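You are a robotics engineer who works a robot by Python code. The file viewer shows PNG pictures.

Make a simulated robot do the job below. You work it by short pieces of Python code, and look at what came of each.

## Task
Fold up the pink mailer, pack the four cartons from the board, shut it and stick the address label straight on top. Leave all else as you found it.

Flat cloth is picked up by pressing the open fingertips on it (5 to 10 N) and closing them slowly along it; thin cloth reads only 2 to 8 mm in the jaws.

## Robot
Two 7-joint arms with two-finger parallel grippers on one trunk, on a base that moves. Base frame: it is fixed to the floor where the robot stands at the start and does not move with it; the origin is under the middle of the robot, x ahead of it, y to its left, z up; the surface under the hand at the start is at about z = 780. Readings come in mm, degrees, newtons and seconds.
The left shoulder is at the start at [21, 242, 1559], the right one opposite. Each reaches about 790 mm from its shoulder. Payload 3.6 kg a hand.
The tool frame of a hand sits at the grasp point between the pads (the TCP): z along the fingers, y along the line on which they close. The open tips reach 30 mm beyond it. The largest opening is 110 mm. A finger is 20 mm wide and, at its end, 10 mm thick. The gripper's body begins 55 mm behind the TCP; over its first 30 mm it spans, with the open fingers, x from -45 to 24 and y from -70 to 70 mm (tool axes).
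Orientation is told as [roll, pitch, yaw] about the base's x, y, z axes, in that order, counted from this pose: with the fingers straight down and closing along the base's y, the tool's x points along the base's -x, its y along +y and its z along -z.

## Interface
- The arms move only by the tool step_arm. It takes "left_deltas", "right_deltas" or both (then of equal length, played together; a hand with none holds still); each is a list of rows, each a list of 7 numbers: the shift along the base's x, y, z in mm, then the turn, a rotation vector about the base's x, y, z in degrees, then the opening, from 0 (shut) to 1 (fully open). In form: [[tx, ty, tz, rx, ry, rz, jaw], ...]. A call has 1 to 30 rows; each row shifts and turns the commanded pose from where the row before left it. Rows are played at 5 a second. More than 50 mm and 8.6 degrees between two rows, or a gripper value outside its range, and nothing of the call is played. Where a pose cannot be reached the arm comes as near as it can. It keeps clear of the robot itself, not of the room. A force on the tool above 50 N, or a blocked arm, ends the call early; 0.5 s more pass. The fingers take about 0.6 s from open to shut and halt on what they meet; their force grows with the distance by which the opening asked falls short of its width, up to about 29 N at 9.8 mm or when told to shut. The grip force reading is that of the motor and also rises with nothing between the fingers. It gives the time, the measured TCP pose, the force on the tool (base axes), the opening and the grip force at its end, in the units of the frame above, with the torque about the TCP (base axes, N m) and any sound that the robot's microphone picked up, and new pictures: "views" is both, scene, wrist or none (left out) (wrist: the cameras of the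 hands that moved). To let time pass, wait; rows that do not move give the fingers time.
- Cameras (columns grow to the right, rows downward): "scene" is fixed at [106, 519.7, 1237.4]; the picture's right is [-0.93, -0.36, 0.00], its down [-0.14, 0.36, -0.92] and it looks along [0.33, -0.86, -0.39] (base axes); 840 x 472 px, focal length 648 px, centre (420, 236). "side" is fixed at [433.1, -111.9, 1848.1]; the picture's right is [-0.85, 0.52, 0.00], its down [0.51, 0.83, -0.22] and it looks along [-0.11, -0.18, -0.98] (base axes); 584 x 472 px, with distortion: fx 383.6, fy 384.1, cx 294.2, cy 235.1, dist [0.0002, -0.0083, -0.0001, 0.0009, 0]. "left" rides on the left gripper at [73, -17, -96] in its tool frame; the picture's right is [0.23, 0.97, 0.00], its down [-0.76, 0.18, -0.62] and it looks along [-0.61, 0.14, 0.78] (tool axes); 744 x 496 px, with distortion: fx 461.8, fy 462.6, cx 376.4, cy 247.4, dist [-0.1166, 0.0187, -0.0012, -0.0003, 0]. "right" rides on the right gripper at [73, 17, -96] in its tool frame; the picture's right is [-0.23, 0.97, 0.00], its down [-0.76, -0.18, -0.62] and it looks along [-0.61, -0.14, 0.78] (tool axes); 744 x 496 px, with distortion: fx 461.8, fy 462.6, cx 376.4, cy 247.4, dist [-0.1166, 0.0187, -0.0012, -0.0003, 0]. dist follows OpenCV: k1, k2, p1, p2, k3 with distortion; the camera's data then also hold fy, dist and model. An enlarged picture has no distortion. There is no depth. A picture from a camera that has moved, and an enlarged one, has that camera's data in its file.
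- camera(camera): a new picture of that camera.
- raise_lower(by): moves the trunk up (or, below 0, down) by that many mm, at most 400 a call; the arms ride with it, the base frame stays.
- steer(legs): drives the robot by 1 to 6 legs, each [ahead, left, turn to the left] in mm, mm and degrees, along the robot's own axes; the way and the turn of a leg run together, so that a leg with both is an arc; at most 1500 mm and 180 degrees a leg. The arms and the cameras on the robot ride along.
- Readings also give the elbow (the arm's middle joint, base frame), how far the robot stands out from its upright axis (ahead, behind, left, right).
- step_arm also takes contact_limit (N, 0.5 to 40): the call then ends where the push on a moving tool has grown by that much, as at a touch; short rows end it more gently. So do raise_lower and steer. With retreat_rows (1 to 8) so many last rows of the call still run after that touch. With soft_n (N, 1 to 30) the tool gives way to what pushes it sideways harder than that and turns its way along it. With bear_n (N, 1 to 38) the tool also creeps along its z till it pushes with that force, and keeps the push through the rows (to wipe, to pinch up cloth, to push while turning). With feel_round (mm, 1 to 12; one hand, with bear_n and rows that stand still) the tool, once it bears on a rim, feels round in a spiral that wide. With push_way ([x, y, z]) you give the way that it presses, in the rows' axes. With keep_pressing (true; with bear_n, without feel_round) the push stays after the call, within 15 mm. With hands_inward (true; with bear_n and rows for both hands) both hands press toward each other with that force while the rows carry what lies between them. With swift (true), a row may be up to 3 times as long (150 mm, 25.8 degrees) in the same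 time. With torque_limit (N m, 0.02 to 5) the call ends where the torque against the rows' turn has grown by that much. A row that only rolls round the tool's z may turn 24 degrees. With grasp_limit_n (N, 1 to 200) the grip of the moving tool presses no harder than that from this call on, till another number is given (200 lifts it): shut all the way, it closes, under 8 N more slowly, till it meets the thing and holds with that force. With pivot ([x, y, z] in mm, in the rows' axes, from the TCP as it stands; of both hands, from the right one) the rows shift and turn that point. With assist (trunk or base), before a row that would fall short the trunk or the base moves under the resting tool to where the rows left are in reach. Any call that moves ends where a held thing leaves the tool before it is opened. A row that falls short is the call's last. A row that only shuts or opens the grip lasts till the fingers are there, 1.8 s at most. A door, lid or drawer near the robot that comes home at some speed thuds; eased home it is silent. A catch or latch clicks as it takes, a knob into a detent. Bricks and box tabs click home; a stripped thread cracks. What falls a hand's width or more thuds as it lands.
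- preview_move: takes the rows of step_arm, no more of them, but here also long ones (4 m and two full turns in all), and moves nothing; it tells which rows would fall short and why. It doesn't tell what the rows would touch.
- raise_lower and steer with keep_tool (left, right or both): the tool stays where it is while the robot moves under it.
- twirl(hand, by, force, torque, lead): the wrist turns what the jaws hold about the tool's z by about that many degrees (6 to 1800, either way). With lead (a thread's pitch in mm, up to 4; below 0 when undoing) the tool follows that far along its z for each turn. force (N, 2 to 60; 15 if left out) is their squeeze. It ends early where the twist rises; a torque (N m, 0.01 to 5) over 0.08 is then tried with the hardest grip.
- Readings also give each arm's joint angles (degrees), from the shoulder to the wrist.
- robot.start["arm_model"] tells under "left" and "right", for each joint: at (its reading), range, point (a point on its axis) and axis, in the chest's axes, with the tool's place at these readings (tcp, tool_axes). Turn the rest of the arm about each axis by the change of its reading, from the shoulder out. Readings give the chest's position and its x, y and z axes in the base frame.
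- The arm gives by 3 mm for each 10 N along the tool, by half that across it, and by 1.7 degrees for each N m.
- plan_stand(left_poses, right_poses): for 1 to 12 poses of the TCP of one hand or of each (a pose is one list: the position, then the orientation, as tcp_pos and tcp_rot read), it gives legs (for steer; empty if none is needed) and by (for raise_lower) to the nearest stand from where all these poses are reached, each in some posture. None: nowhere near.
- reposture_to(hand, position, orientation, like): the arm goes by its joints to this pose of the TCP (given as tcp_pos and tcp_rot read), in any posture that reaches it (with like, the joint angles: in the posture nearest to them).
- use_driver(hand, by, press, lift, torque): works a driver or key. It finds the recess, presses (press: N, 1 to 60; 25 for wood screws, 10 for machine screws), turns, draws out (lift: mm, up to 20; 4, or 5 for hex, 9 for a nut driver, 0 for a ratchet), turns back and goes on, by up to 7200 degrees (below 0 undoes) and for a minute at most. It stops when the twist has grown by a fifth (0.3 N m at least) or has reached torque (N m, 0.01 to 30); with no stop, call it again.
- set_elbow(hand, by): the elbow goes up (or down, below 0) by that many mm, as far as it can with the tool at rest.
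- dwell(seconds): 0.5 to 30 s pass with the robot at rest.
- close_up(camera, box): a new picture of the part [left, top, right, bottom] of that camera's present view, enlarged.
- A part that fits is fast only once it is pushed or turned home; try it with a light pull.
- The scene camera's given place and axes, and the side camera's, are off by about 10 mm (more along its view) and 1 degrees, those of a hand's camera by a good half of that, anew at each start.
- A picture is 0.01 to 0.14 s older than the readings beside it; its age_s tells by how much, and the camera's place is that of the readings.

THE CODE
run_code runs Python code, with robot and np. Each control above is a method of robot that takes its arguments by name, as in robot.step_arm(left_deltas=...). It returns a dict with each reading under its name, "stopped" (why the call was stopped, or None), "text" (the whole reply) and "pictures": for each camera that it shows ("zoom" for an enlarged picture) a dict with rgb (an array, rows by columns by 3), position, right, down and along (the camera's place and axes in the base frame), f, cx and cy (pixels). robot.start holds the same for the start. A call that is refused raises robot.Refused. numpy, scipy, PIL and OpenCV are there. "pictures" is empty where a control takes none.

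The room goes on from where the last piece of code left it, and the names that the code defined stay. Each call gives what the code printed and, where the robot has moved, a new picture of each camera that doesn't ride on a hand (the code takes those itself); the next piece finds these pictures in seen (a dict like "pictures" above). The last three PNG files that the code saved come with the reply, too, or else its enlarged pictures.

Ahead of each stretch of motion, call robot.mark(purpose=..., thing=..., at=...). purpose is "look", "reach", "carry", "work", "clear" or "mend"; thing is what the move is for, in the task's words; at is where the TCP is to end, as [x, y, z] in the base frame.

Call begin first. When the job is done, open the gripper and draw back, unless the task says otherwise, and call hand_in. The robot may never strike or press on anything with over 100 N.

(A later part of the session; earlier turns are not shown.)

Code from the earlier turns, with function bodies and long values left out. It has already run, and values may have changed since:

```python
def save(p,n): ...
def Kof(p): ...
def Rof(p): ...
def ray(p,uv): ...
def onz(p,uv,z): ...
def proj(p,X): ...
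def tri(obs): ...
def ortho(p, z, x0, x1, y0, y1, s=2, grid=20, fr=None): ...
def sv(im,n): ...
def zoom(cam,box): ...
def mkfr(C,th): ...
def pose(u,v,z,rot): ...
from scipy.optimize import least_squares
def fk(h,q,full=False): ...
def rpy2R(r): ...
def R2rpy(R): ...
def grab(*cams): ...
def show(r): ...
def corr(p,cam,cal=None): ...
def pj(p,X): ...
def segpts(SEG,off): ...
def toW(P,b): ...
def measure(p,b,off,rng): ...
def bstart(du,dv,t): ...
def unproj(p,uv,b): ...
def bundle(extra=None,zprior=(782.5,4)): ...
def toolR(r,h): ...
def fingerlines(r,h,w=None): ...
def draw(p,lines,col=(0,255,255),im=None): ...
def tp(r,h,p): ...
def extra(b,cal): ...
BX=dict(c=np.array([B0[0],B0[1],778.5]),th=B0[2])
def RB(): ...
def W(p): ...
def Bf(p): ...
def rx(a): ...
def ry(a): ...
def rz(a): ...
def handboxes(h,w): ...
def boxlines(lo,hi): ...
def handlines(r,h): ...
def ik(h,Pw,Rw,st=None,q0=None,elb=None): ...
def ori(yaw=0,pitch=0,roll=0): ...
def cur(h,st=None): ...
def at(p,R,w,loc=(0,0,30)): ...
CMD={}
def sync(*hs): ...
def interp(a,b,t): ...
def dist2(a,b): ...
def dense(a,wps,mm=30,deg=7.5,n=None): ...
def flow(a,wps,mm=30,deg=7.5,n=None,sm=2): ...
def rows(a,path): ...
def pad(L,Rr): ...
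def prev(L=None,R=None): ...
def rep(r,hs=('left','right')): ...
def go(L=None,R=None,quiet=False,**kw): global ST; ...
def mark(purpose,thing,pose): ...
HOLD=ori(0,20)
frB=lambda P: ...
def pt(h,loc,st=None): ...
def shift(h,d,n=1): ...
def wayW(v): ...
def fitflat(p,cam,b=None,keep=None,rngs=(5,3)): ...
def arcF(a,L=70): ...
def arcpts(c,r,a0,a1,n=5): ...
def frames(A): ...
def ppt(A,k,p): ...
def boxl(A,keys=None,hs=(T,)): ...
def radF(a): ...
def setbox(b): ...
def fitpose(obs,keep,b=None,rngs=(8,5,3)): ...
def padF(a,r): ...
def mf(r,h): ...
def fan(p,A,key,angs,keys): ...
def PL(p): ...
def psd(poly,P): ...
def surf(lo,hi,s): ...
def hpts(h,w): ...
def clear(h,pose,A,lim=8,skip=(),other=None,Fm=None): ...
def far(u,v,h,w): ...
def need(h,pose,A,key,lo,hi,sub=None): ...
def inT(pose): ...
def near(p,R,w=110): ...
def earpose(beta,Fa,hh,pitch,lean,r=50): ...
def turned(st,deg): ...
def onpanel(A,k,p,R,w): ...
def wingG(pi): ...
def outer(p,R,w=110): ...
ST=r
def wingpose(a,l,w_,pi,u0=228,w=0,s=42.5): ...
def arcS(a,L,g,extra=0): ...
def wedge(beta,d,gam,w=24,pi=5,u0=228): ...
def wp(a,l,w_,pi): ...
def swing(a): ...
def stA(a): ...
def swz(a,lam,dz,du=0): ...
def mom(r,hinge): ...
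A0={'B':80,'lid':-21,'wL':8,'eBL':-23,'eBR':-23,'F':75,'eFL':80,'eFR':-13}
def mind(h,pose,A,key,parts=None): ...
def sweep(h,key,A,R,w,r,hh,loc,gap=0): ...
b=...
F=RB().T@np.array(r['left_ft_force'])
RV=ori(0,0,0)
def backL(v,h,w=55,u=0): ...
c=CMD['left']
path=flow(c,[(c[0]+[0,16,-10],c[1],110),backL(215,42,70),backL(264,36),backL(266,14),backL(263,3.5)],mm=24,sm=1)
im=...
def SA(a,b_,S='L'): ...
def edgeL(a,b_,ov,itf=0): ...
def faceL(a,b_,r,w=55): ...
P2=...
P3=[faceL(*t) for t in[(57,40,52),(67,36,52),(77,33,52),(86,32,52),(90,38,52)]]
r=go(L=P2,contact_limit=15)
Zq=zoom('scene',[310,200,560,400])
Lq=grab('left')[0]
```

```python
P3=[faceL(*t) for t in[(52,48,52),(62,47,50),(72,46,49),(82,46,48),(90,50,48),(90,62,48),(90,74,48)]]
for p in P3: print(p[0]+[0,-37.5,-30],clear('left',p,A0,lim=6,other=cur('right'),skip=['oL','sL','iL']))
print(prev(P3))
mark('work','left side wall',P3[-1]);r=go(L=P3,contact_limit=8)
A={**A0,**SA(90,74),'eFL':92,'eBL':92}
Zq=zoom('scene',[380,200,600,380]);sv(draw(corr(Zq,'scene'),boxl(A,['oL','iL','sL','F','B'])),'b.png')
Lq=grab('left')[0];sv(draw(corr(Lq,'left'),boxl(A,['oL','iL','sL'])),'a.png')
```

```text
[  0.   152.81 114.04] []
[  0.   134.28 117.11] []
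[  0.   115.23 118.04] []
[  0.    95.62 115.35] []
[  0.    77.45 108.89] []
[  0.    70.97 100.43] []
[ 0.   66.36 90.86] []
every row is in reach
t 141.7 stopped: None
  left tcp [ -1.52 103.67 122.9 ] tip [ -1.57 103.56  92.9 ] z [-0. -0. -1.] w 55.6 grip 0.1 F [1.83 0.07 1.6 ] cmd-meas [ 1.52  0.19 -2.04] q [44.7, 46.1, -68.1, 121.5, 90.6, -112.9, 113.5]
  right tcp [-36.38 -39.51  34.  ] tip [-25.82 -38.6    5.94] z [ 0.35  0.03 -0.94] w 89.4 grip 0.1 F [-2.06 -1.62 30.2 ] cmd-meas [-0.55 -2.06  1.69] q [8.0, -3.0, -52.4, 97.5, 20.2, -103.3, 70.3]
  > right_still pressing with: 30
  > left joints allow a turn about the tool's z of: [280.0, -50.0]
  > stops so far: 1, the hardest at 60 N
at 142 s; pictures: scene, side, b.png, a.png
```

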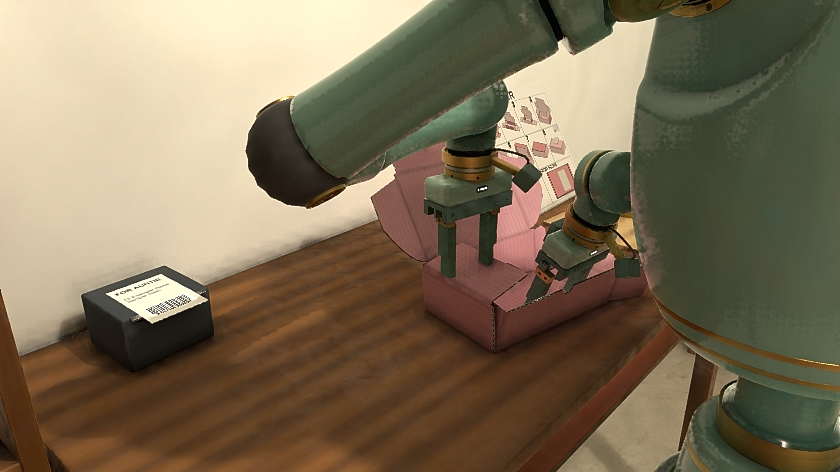

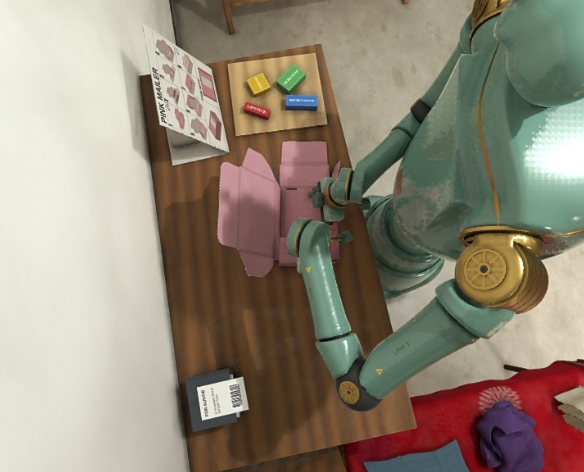

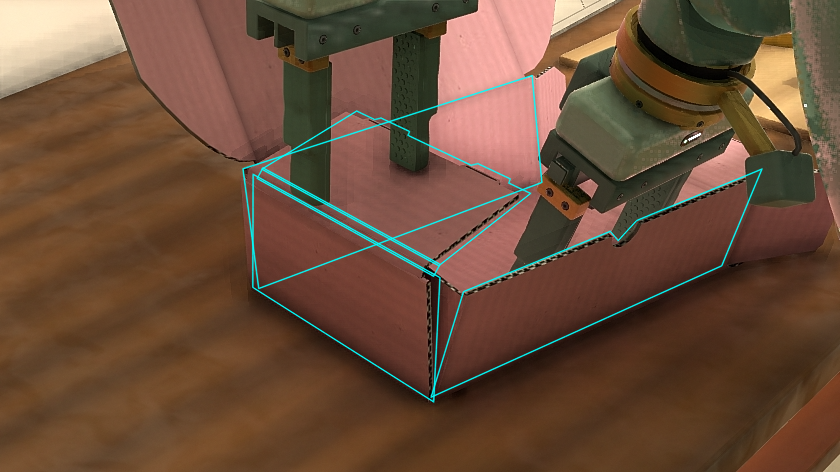

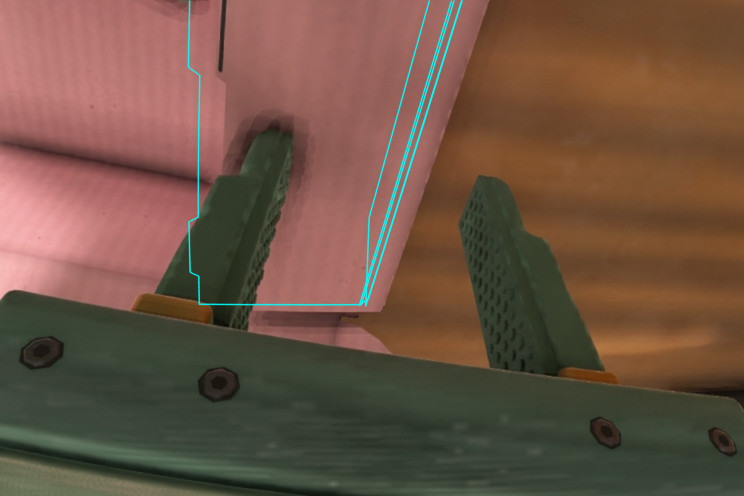

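```python
def strad(vi,h,vo,u=0): return at([u,(vi+vo)/2,h],RV,vo-vi)
P4=[strad(*t) for t in[(76,82,132),(76,71,132),(76,62,131),(77,54,125),(80,47,121),(86,40,119.5)]]
for p in P4: print(clear('left',p,A0,lim=6,other=cur('right'),skip=['oL','sL','iL']))
mark('work','left side wall',P4[-1]);r=go(L=P4,contact_limit=12)
A={**A0,**SA(90,142),'eFL':92,'eBL':92}
Zq=zoom('scene',[380,200,600,380]);sv(draw(corr(Zq,'scene'),boxl(A,['oL','iL','sL','F','B'])),'b.png')
Lq=grab('left')[0];sv(draw(corr(Lq,'left'),boxl(A,['oL','iL','sL'])),'a.png');save(Zq,'c.png')
```

```text
[]
[]
[]
[]
[(4.6, 'tipp', 'eFL'), (4.9, 'tipp', 'eBL')]
[(2.9, 'tipp', 'eFL'), (3.0, 'tipp', 'eBL')]
t 143.6 stopped: stopped in row 4 (left hand): the force on the tool changed by as much as was asked; the commanded pose now lies on the row's line, as far along as the tool got
  left tcp [ -0.02 100.48 101.  ] tip [-0.08 99.9  71.01] z [-0.   -0.02 -1.  ] w 47.9 grip 0.6 F [ 0.19 -1.64  4.5 ] cmd-meas [  0.02   2.27 -31.  ] q [41.9, 45.2, -67.9, 118.6, 86.0, -108.6, 109.3]
  right tcp [-36.38 -39.51  34.  ] tip [-25.77 -38.6    5.96] z [ 0.35  0.03 -0.93] w 89.4 grip 0.1 F [-2.22 -0.78 31.7 ] cmd-meas [-0.55 -2.06  1.69] q [8.0, -3.0, -52.4, 97.4, 20.1, -103.2, 70.3]
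  > right_still pressing with: 30
  > left joints allow a turn about the tool's z of: [280.0, -60.0]
  > stops so far: 1, the hardest at 60 N
  > stopped in row 4 (left hand): the force on the tool changed by as much as was asked; the commanded pose now lies on the row's line, as far along as the tool got
at 144 s; pictures: scene, side, b.png, a.png, c.png
```

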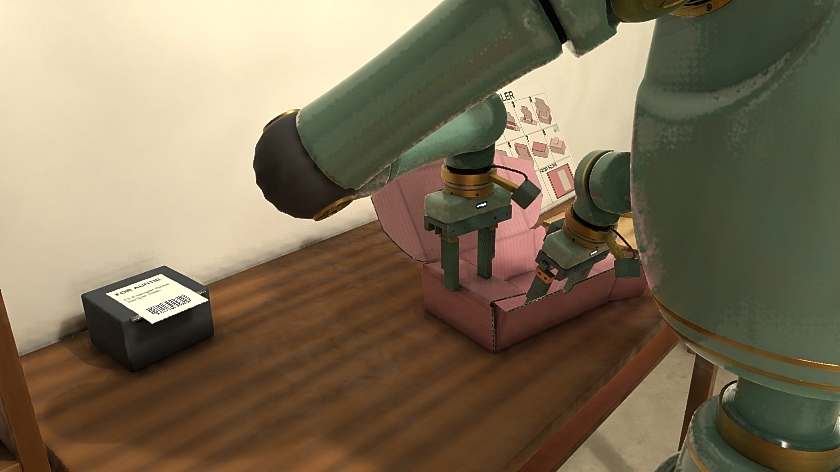

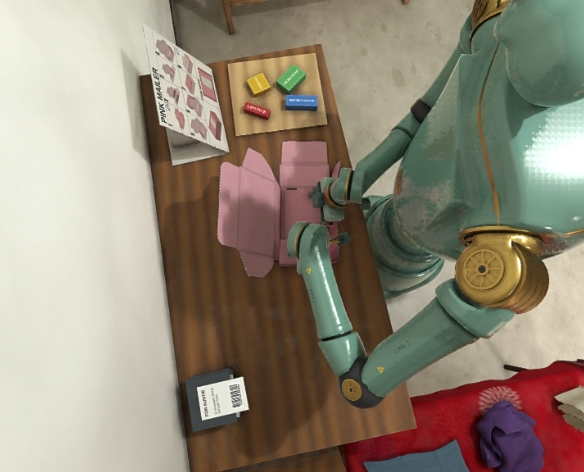

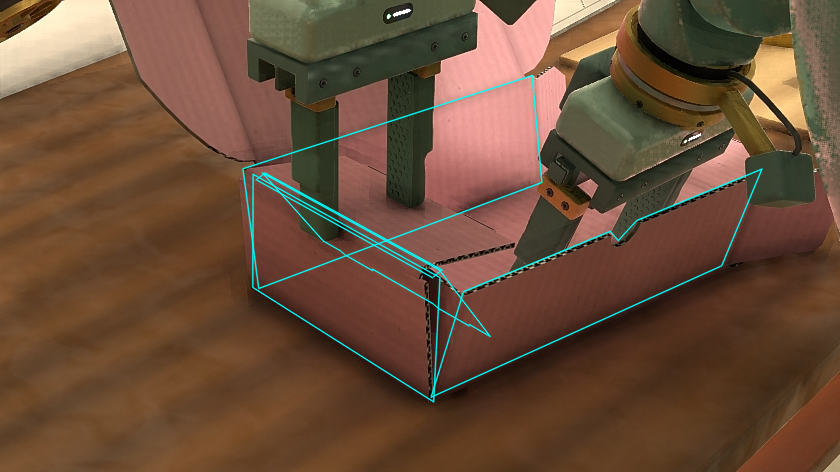

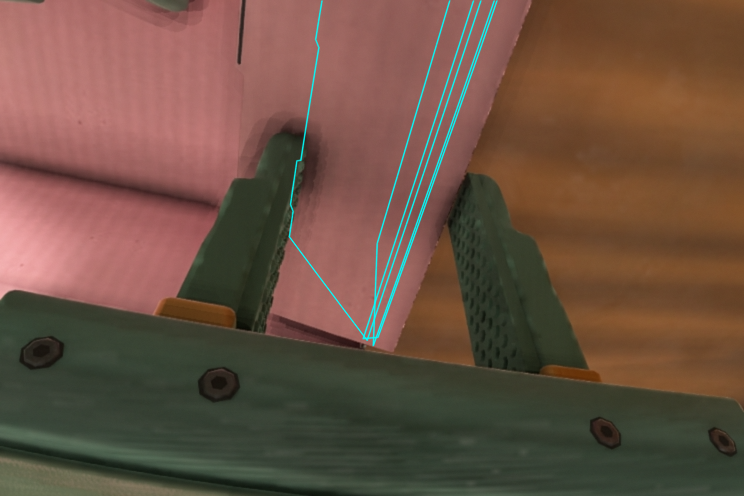

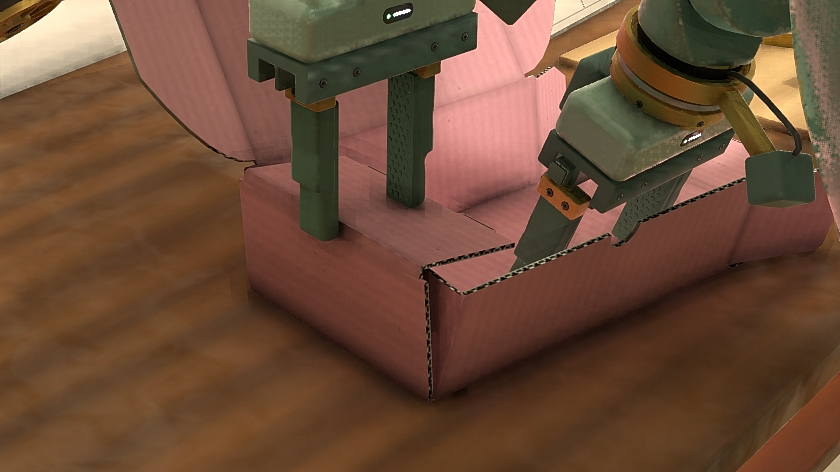

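```python
print(RB().T@ST['left_wrist_torque'])
save(zoom('scene',[470,280,530,340]),'a.png')
sync('left');CMD['left']=(*CMD['left'][:2],47.9)
def strad2(vi,hi,vo,ho,u=0):
    "pad ends of the inner and the outer finger"
    w=np.hypot(vo-vi,hi-ho);g=np.degrees(np.arctan2(hi-ho,vo-vi));return at([u,(vi+vo)/2,(hi+ho)/2],ori(0,0,-g),w)
P5=[strad2(*t) for t in[(77,74,127,68),(76,77,127,62),(72,78,121,61),(69,78,116,61)]]
for p in P5: print(p[2],clear('left',p,A0,lim=6,other=cur('right'),skip=['oL','sL','iL']))
mark('work','left side wall',P5[-1]);r=go(L=P5+[P5[-1]],contact_limit=12);print(RB().T@ST['left_wrist_torque'])
A={**A0,'oL':90,'sL':80,'iL':0,'eFL':92,'eBL':92}
Zq=zoom('scene',[380,220,560,370]);sv(draw(corr(Zq,'scene'),boxl(A,['oL','iL','sL','F','B'])),'b.png');save(zoom('scene',[470,280,530,340]),'c.png')
```

```text
[-0.13 -0.06  0.  ]
50.35871324805669 []
53.16013544000805 []
51.86520991955976 []
49.9799959983992 [(5.2, 'tipp', 'eBL')]
Traceback (most recent call last):
  File "code72", line 9, in <module>
    mark('work','left side wall',P5[-1]);r=go(L=P5+[P5[-1]],contact_limit=12);print(RB().T@ST['left_wrist_torque'])
                                           ~~^^^^^^^^^^^^^^^^^^^^^^^^^^^^^^^^
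  File "code16", line 78, in go
    r=robot.step_arm(**k,**kw);ST=r;LOG.append(r)
Refused: row 2 steps farther than a row can; nothing moved
at 144 s; pictures: scene, side, a.png
```

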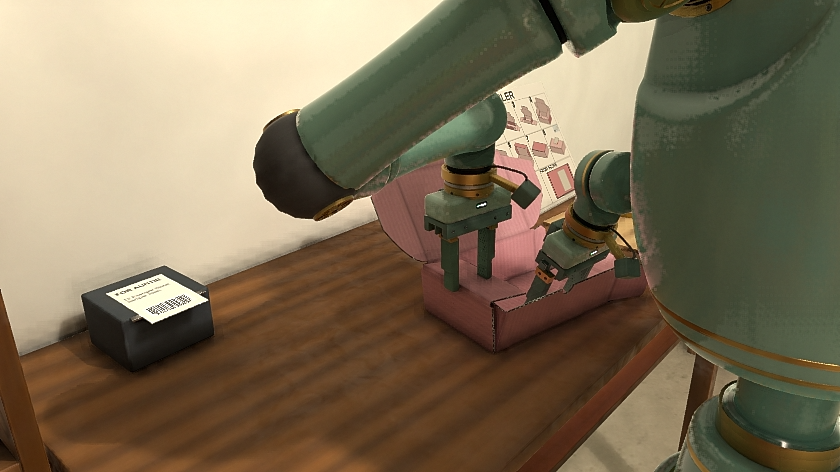

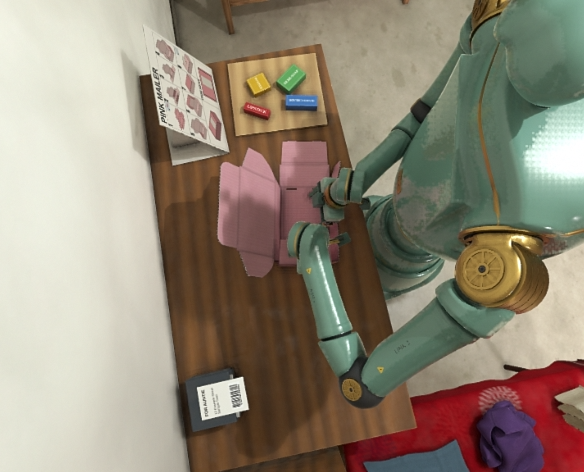

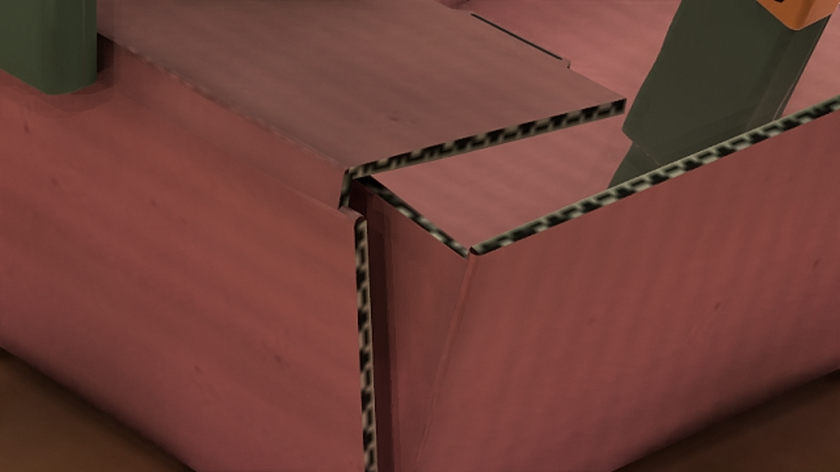

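```python
P5=dense(CMD['left'],[strad2(*t) for t in[(77,74,128,68),(76,78,128,62),(72,80,121,61),(69,80,116,61)]],deg=6)
mark('work','left side wall',P5[-1]);r=go(L=P5+[P5[-1]],contact_limit=12);print(RB().T@ST['left_wrist_torque'],pt('left',(0,r['left_width']/2,30)))
A={**A0,'oL':90,'sL':25,'iL':62,'eFL':92,'eBL':92}
Zq=zoom('scene',[380,220,560,370]);sv(draw(corr(Zq,'scene'),boxl(A,['oL','iL','sL','F','B'])),'b.png');save(zoom('scene',[470,280,530,340]),'c.png')
```

```text
t 145.1 stopped: None
  left tcp [ -1.17 104.82  97.2 ] tip [-1.12 93.68 69.35] z [ 0.   -0.37 -0.93] w 51.7 grip 0.9 F [0.23 0.96 2.3 ] cmd-meas [ 1.17 -1.08  1.11] q [29.9, 54.9, -57.0, 119.4, 81.7, -77.4, 83.3]
  right tcp [-36.38 -39.51  34.  ] tip [-25.82 -38.6    5.94] z [ 0.35  0.03 -0.94] w 89.4 grip 0.1 F [-1.72 -2.35 31.2 ] cmd-meas [-0.55 -2.06  1.69] q [8.0, -3.0, -52.4, 97.5, 20.2, -103.3, 70.3]
  > right_still pressing with: 30
  > left joints allow a turn about the tool's z of: [250.0, -90.0]
  > stops so far: 1, the hardest at 60 N
[0.03 0.01 0.02] [ -1.1  117.68  59.75]
at 145 s; pictures: scene, side, b.png, c.png
```

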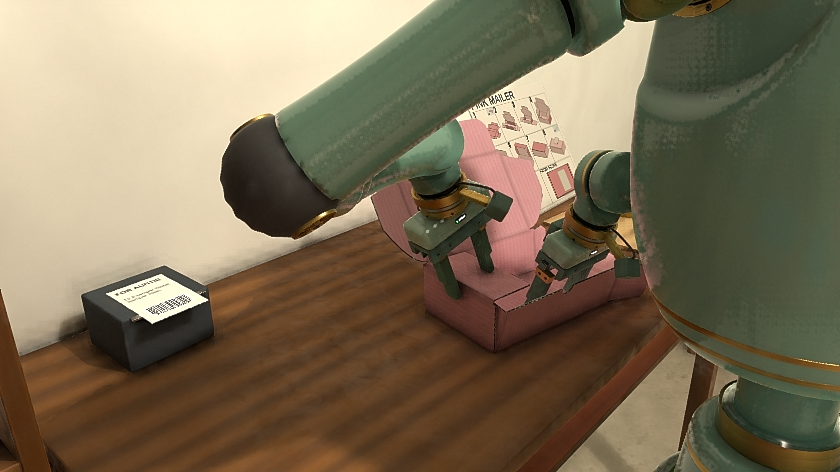

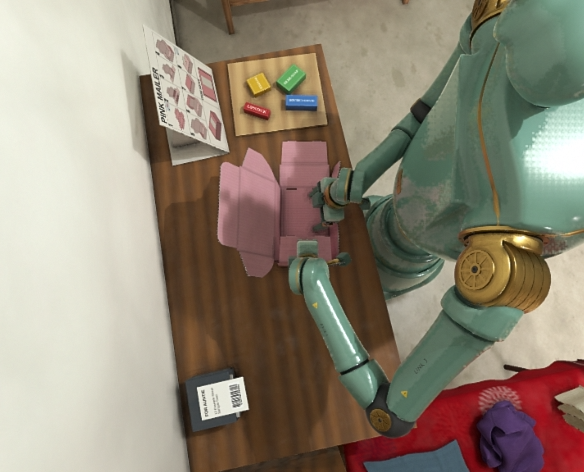

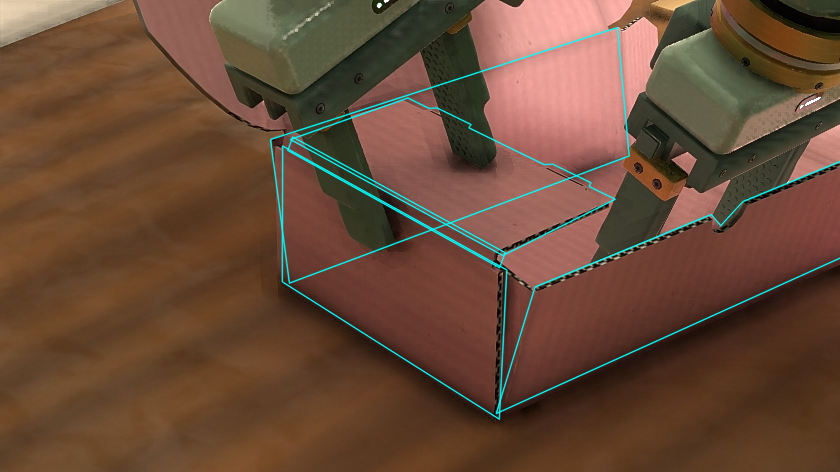

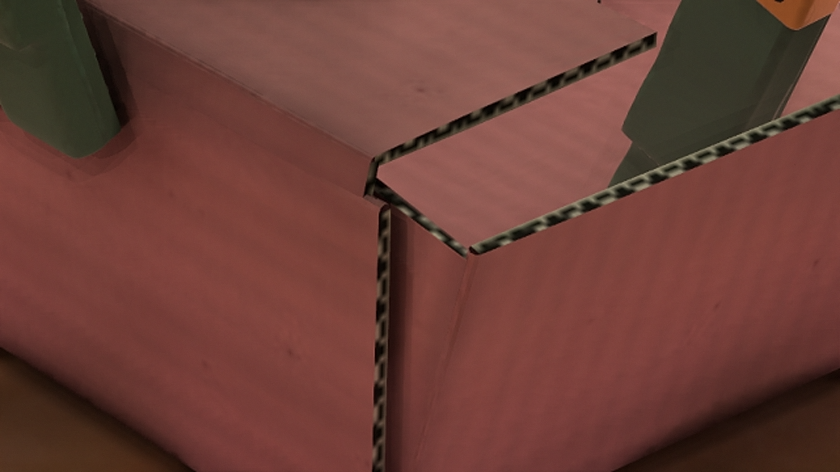

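```python
P6=dense(CMD['left'],[strad2(*t) for t in[(67,74,114.5,58),(68,65,114.5,55),(70,56,115,50),(75,47,115.5,44)]],deg=6)
mark('work','left side wall',P6[-1]);r=go(L=P6+[P6[-1]],contact_limit=20);print(RB().T@ST['left_wrist_torque'],pt('left',(0,r['left_width']/2,30)),pt('left',(0,-r['left_width']/2,30)))
A={**A0,'oL':90,'sL':50,'iL':80,'eFL':92,'eBL':92}
Zq=zoom('scene',[380,220,560,370]);sv(draw(corr(Zq,'scene'),boxl(A,['oL','iL','sL','F','B'])),'b.png');save(zoom('scene',[470,280,530,340]),'c.png')
```

```text
t 147.0 stopped: stopped in row 6 (left hand): the force on the tool changed by as much as was asked; the commanded pose now lies on the row's line, as far along as the tool got
  left tcp [-0.12 98.54 85.4 ] tip [-0.12 95.04 55.6 ] z [ 0.   -0.12 -0.99] w 42.8 grip 6.4 F [-1.79  1.95  4.8 ] cmd-meas [ 0.12 -1.07 -9.98] q [37.5, 46.7, -65.2, 117.3, 80.9, -98.8, 101.2]
  right tcp [-36.44 -39.42  34.  ] tip [-25.82 -38.51   5.96] z [ 0.35  0.03 -0.93] w 89.4 grip 0.0 F [-0.7  -1.72 31.4 ] cmd-meas [-0.5  -2.14  1.69] q [8.0, -3.0, -52.4, 97.4, 20.1, -103.2, 70.3]
  > right_still pressing with: 30
  > left joints allow a turn about the tool's z of: [270.0, -70.0]
  > stops so far: 1, the hardest at 60 N
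  > stopped in row 6 (left hand): the force on the tool changed by as much as was asked; the commanded pose now lies on the row's line, as far along as the tool got
[-0.02  0.07  0.01] [ -0.15 116.29  53.11] [-0.08 73.79 58.1 ]
at 147 s; pictures: scene, side, b.png, c.png
```

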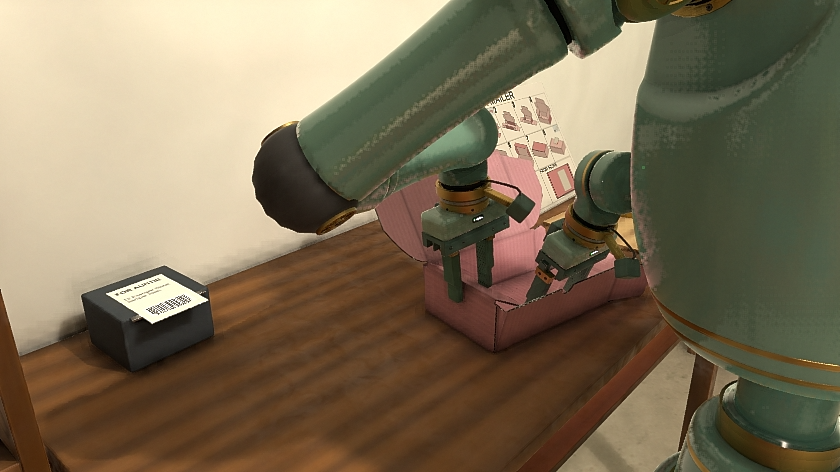

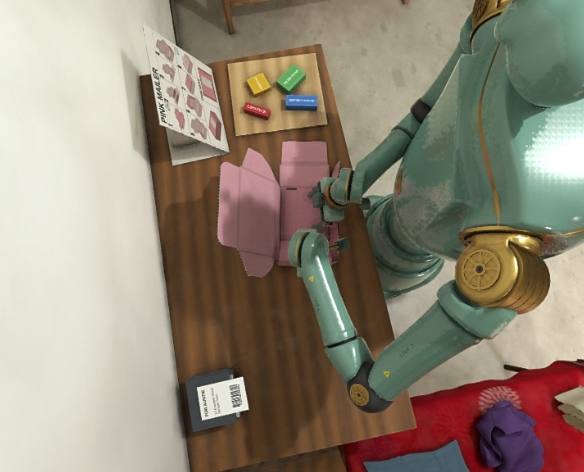

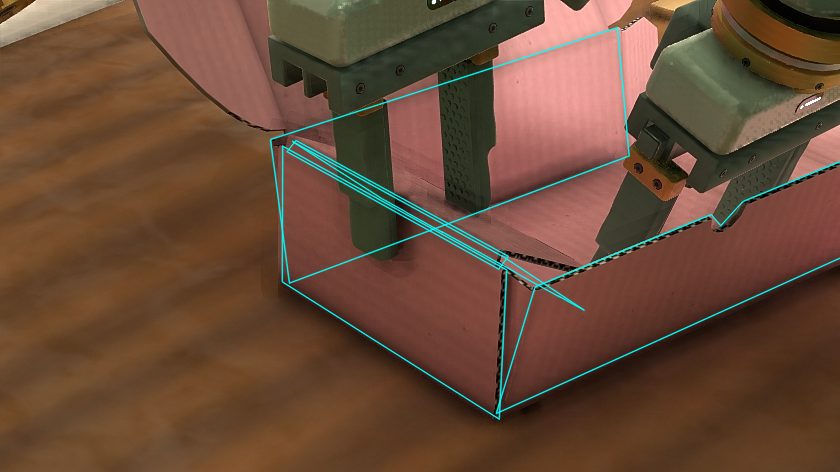

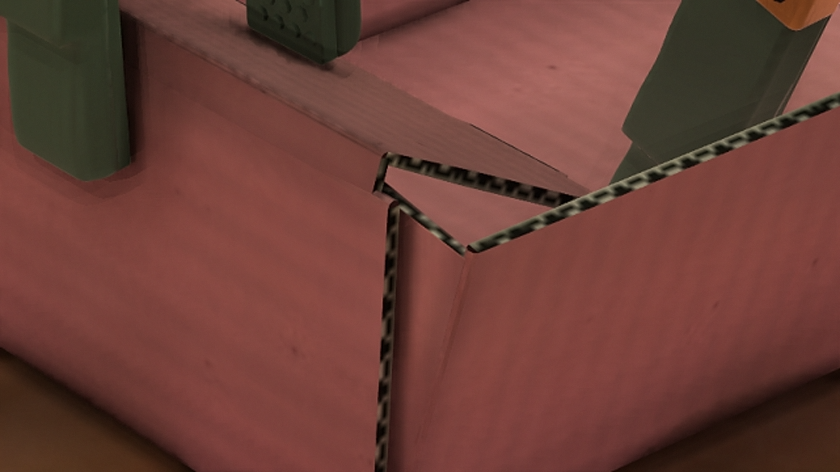

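```python
sync('left');CMD['left']=(*CMD['left'][:2],41)
path=dense(CMD['left'],[strad2(72,68,120,63),strad2(72,82,128,80),strad2(76,100,140,100),strad2(84,122,146,122),strad2(90,146,150,146)],mm=14)
mark('mend','left side wall',path[-1]);r=go(L=path)
Zq=zoom('scene',[340,200,600,400]);im=draw(corr(Zq,'scene'),boxl({**A0,'oL':35,'sL':8,'iL':50},['oL','iL','sL','F','B','eFL','eBL']));sv(im,'b.png')
Zq=zoom('side',[215,128,365,325]);sv(draw(corr(Zq,'side'),boxl({**A0,'oL':35,'sL':8,'iL':50})),'a.png')
```

```text
t 149.4 stopped: None
  left tcp [ -0.45 120.64 174.9 ] tip [ -0.35 120.75 144.9 ] z [ 0.  0. -1.] w 59.6 grip 0.0 F [-0.4   0.46 -0.8 ] cmd-meas [ 0.45 -0.64  1.1 ] q [52.2, 50.9, -68.2, 127.9, 101.3, -117.4, 118.4]
  right tcp [-36.3  -39.46  34.  ] tip [-25.73 -38.55   5.94] z [ 0.35  0.03 -0.94] w 89.4 grip 0.1 F [-1.52 -2.11 31.  ] cmd-meas [-0.63 -2.11  1.69] q [8.0, -3.0, -52.4, 97.5, 20.2, -103.3, 70.3]
  > right_still pressing with: 30
  > left joints allow a turn about the tool's z of: [300.0, -50.0]
  > stops so far: 1, the hardest at 60 N
at 149 s; pictures: scene, side, b.png, a.png
```

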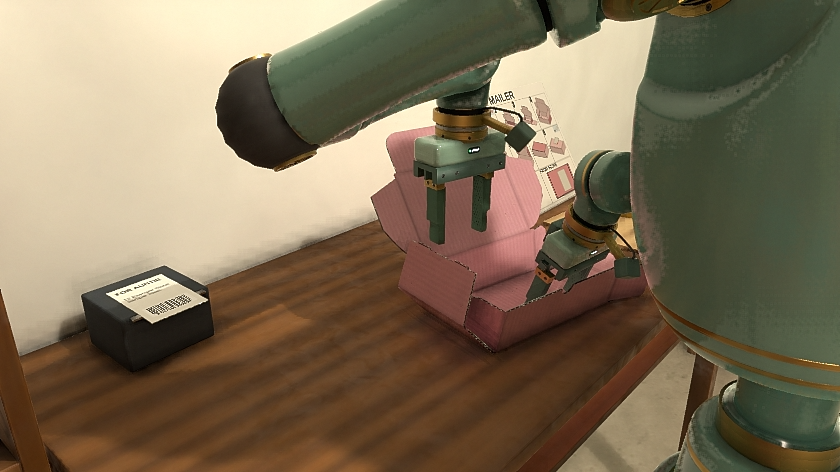

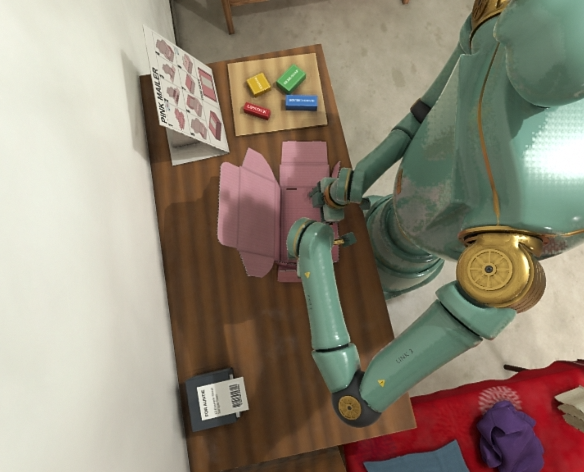

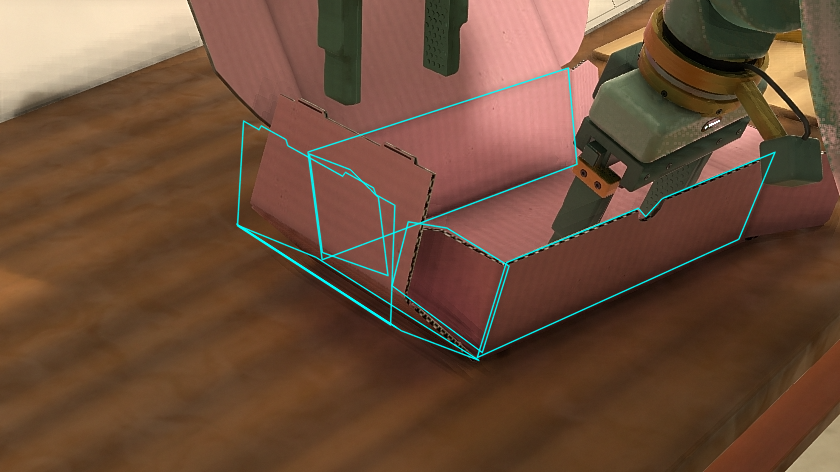

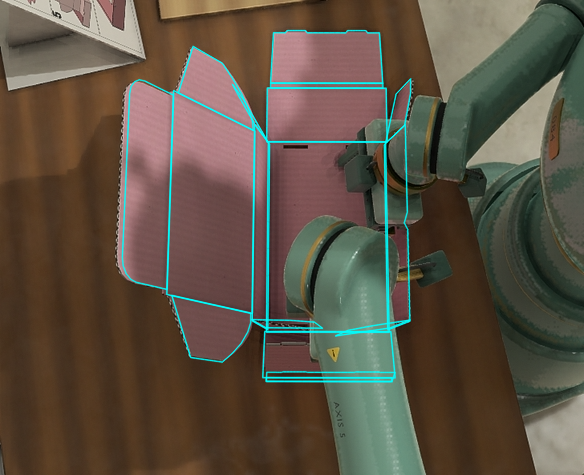

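```python
Zq=corr(zoom('scene',[340,200,600,400]),'scene')
def fitang(A,keys,obs):
    def f(y): B_={**A,**dict(zip(keys,y))};return np.concatenate([pj(p,W(ppt(B_,k,X)))[0]-uv for p,k,X,uv in obs])
    s=least_squares(f,[A.get(k,0) for k in keys]);print(dict(zip(keys,s.x.round(1))),s.fun.round(1));return {**A,**dict(zip(keys,s.x))}
A0=fitang({**A0,'oL':45,'sL':10,'iL':50},['oL','iL'],[(Zq,'iL',[-66,259,1.5],(434,174)),(Zq,'iL',[-69,192,1.5],(407,297)),(Zq,'iL',[66,259,1.5],(281,95))])
A0.update(B=77,eBL=85,eFL=80)
sync('left');CMD['left']=(*CMD['left'][:2],60)
CMD['right']=(cur('right')[0]+[-.6,0,-9.5],CMD['right'][1],90.)
LH=at([0,47,5],RV,70)
def mirror(p):
    M=np.diag([1,-1,1.]);return (M@p[0],M@p[1]@M,p[2])
EBR=[sweep('right','eBR',A0,ori(0,0,52),0,46,23,(10,10,30),gap=6)]
SB=[(-8,82,23,50,46),(8,84,23,50,48),(25,84,23,48,50),(45,82,24,45,50),(65,80,25,42,50),(85,77,26,38,50),(100,75,28,35,50),(118,74,28,32,50),(135,72,28,30,50),(148,71,28,28,50),(162,70,28,27,50)]
q=ST['right_joint angles']
for b_,Ba,hh,roll,r_ in SB:
    A={**A0,'B':Ba,'eBR':b_};p=sweep('right','eBR',A,ori(0,0,roll),0,r_,hh,(10 if b_<=90 else -10,10,30));EBR.append(p)
    q,er,pts=ik('right',W(p[0]),RB()@p[1],q0=q);print(b_,p[0]+30*p[1][:,2],q.round(),round(er,1),clear('right',p,A,other=LH,lim=6,skip=['eBR']))
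pr=flow(CMD['right'],[at([-22,-42,40],HOLD,85),at([-5,-75,100],ori(0,12,8),50),at([40,-175,108],ori(0,4,35),0),at([120,-200,95],ori(0,0,52),0),at([131,-196,56],ori(0,0,52),0),EBR[0]],mm=26,sm=1)
n=len(pr);pl=dense(CMD['left'],[CMD['left']],n=4)+flow(CMD['left'],[at([0,55,125],RV,70),at([0,47,80],RV,70),LH],n=n-4,sm=1)
for p,l in zip(pr,pl): print(p[0],clear('right',p,A0,lim=7,other=l),clear('left',l,A0,lim=7))
print(prev(pl,pr))
```

```text
{'oL': np.float64(47.7), 'iL': np.float64(49.8)} [ 0.4 -0.4 -1.7  0.3 -0.3 -1.1]
-8 [  99.12 -163.56   15.4 ] [  34.    1.   -6.   52.   87. -106.   23.] 0.0 []
8 [  78.83 -167.08   15.39] [  29.    2.   -6.   60.   89. -109.   27.] 0.0 [(4.7, 'tipm', 'oR')]
25 [  63.39 -165.44   15.65] [  25.    3.   -7.   67.   88. -110.   31.] 0.0 [(5.2, 'tipm', 'oR')]
45 [  49.53 -156.29   16.89] [  21.    2.   -9.   74.   86. -110.   35.] 0.0 []
65 [  39.79 -142.72   18.43] [  19.    2.  -11.   79.   82. -110.   39.] 0.0 []
85 [  35.65 -126.53   19.77] [  18.    0.  -14.   82.   77. -111.   43.] 0.0 []
100 [  16.84 -113.79   22.2 ] [  15.   -0.  -17.   88.   74. -112.   48.] 0.0 []
118 [ 21.91 -99.13  22.6 ] [  16.   -2.  -19.   87.   70. -112.   51.] 0.0 []
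135 [ 31.34 -87.17  23.07] [  18.   -4.  -21.   85.   67. -112.   52.] 0.0 []
148 [ 40.72 -80.02  23.21] [  20.   -5.  -22.   83.   64. -111.   53.] 0.0 []
162 [ 52.71 -74.62  23.53] [  23.   -7.  -23.   79.   63. -110.   53.] 0.0 []
[-33.86 -41.76  49.71] [] []
[-29.35 -47.72  73.48] [] []
[-22.89 -58.54  95.33] [] []
[-15.31 -72.44 114.37] [] []
[ -6.7  -90.1  126.29] [] []
[   3.1  -112.07  130.07] [] []
[  13.34 -135.64  130.79] [] []
[  23.59 -159.22  131.51] [] []
[  35.83 -180.6   131.3 ] [] []
[  53.36 -196.14  128.62] [] []
[  75.51 -206.58  123.79] [] []
[  98.55 -215.28  117.85] [] []
[ 117.03 -220.8   106.6 ] [] []
[ 126.84 -218.59   87.36] [] []
[ 130.53 -207.19   67.  ] [] []
[ 131.86 -189.36   49.73] [(6.3, 'tipp', 'eBR')] []
[ 132.42 -169.44   33.47] [(5.2, 'body', 'wR'), (5.9, 'finp', 'eBR')] [(2.0, 'tipm', 'floor'), (2.0, 'tipp', 'floor'), (5.0, 'tipm', 'table'), (5.0, 'tipp', 'table')]
every row is in reach
at 149 s; pictures: scene, side, 284_zoom.png
```

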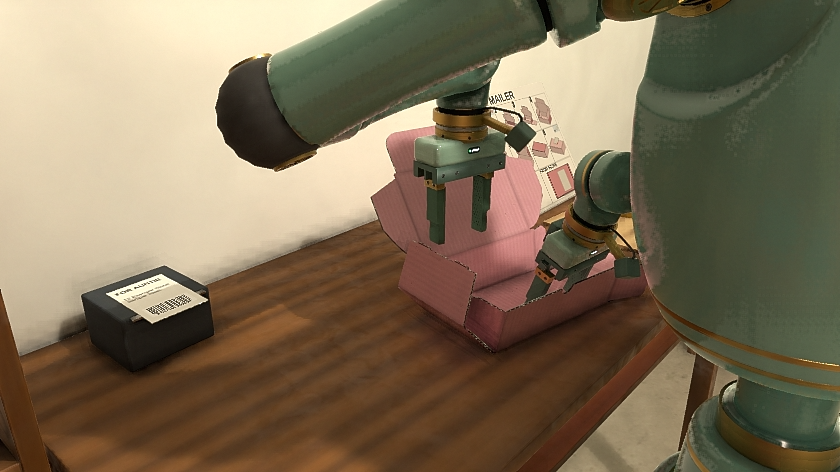

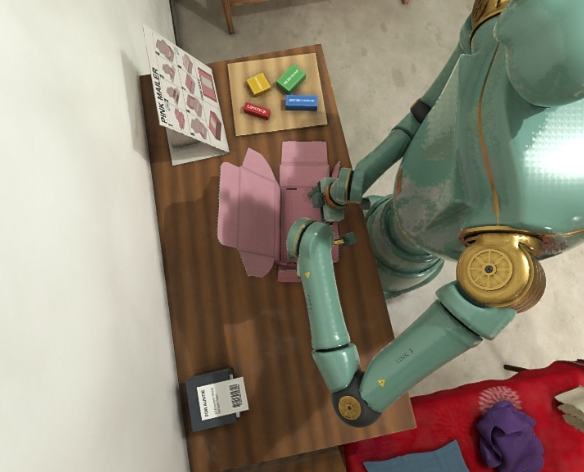

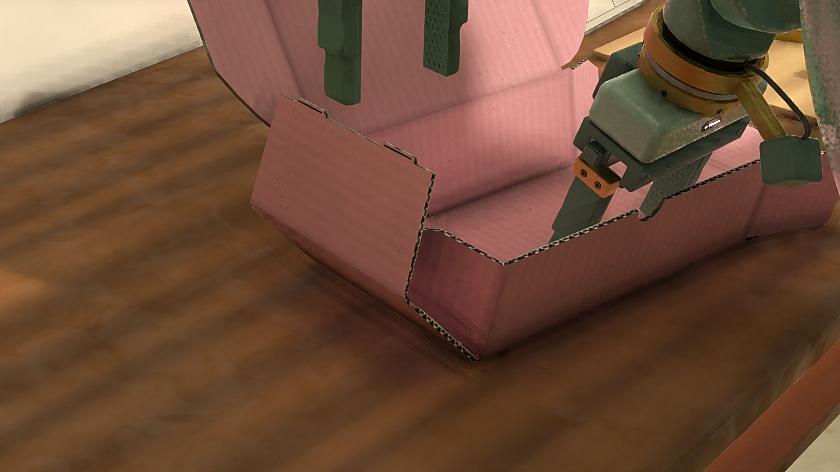

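```python
pr=flow(CMD['right'],[at([-22,-42,40],HOLD,85),at([-5,-75,100],ori(0,12,8),50),at([40,-175,108],ori(0,4,35),0),at([124,-202,88],ori(0,0,52),0)],mm=26,sm=1)
n=len(pr);pl=dense(CMD['left'],[CMD['left']],n=3)+flow(CMD['left'],[at([0,55,125],RV,70),at([0,47,80],RV,70),LH],n=n-3,sm=1)
bad=[(clear('right',p,A0,lim=4,other=l),clear('left',l,A0,lim=1.5)) for p,l in zip(pr,pl)];print([b for b in bad if b[0] or b[1]])
t=prev(pl,pr);print(t)
if t.startswith('every'):
    mark('reach','right back ear',pr[-1]);go(pl,pr,quiet=True)
    mark('work','hold down the floor of the pink mailer',LH);r=go(L=[CMD['left']]*5,bear_n=30,push_way=[0,0,-1],keep_pressing=True)
    print(Bf(r['right_elbow']))
    Zq=zoom('side',[215,100,365,325]);sv(draw(corr(Zq,'side'),boxl(A0)),'a.png')
    Rq=grab('right')[0];sv(draw(corr(Rq,'right'),boxl(A0,['eBR','B','oR','iR','wR'])),'b.png')
```

```text
[]
every row is in reach
t 154.3 stopped: None
  left tcp [ 1.83 45.74 33.1 ] tip [ 1.98 45.68  3.1 ] z [ 0.01 -0.   -1.  ] w 69.3 grip 0.0 F [-3.2   5.78 30.8 ] cmd-meas [-1.83  1.26  1.9 ] q [39.3, 32.1, -72.4, 103.5, 74.7, -103.4, 106.6]
  right tcp [ 121.61 -224.46  103.2 ] tip [ 121.63 -200.78   84.77] z [ 0.    0.79 -0.61] w 0.0 grip 21.0 F [ 0.1  -0.17 -0.3 ] cmd-meas [ 2.39 -1.18  3.27] q [38.1, 1.8, 1.8, 57.0, 94.6, -122.8, 35.8]
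  > left_mean force: [-0.2, 4.98, 23.65]
  > left_still pressing with: 30
  > right_mean force: [0.09, -0.13, -0.11]
  > left joints allow a turn about the tool's z of: [280.0, -70.0]
  > stops so far: 1, the hardest at 60 N
[-160.83 -319.36  246.4 ]
at 154 s; pictures: scene, side, a.png, b.png
```

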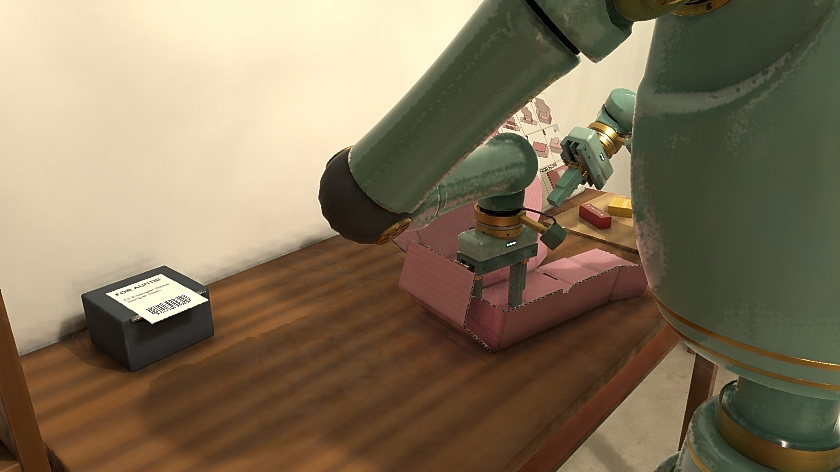

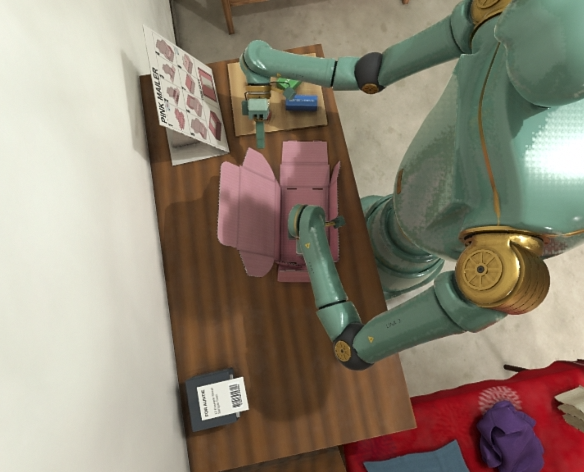

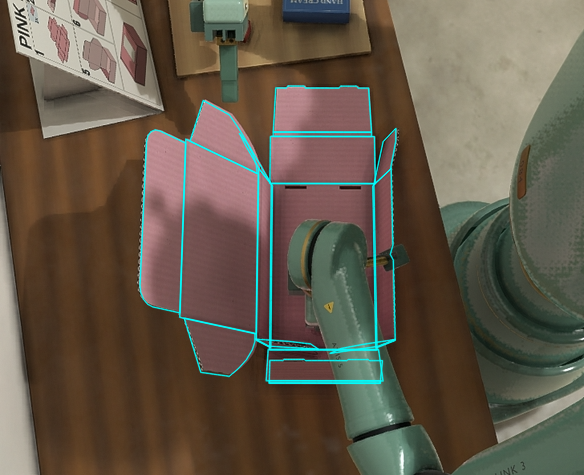

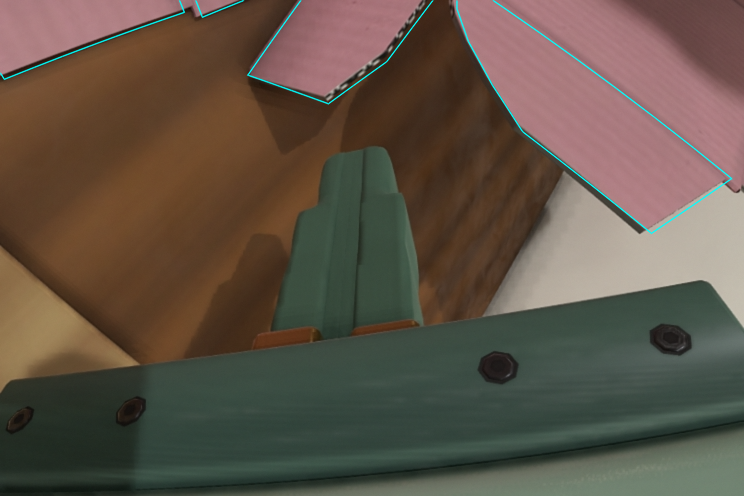

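```python
import inspect
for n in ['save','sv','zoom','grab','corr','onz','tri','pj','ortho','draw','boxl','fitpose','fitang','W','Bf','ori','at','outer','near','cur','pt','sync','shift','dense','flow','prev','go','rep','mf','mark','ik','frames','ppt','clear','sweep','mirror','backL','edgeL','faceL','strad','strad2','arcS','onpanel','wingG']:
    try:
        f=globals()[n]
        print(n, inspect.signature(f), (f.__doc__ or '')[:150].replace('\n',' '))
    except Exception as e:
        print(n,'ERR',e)
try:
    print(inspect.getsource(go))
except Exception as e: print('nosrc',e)
print(A0, BX)
print(len(EBR)); print(EBR[0])
```

```text
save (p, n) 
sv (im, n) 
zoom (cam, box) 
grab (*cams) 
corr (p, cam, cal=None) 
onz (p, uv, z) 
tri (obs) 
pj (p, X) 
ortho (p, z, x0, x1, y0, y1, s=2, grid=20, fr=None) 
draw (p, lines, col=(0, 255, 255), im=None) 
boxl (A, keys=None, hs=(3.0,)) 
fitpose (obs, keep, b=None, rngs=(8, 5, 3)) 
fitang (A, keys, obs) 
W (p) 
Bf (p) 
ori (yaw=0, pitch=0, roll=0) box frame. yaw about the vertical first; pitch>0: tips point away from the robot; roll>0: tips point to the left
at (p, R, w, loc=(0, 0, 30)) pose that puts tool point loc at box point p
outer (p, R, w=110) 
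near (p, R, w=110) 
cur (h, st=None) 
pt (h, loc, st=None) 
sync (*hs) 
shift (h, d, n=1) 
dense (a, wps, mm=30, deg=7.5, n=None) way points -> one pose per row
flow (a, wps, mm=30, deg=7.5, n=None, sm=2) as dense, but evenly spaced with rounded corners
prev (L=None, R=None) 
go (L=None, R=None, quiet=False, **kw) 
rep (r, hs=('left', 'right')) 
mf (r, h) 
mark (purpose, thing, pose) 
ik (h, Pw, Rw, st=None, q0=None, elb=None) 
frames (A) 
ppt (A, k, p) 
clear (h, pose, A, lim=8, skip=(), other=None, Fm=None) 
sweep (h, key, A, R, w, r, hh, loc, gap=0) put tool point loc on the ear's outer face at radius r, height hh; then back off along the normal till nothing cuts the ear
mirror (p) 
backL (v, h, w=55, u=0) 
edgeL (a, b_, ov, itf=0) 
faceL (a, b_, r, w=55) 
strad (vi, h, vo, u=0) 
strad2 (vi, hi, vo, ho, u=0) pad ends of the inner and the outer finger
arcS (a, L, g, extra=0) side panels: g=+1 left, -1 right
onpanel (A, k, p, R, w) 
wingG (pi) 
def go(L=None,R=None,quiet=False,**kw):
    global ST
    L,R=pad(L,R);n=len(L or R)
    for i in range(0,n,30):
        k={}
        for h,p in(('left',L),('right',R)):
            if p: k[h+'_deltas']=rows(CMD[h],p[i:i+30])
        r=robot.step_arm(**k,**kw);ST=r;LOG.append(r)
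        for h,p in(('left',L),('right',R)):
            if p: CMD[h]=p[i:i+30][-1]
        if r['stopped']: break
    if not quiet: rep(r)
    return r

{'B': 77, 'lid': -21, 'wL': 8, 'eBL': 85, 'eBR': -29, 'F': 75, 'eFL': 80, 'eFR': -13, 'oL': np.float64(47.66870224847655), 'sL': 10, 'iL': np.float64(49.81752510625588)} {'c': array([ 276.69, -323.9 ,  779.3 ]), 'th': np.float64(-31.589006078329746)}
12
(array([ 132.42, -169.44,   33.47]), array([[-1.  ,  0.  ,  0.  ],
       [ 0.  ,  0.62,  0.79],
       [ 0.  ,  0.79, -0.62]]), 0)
at 154 s; pictures: none, as the robot has not moved
```

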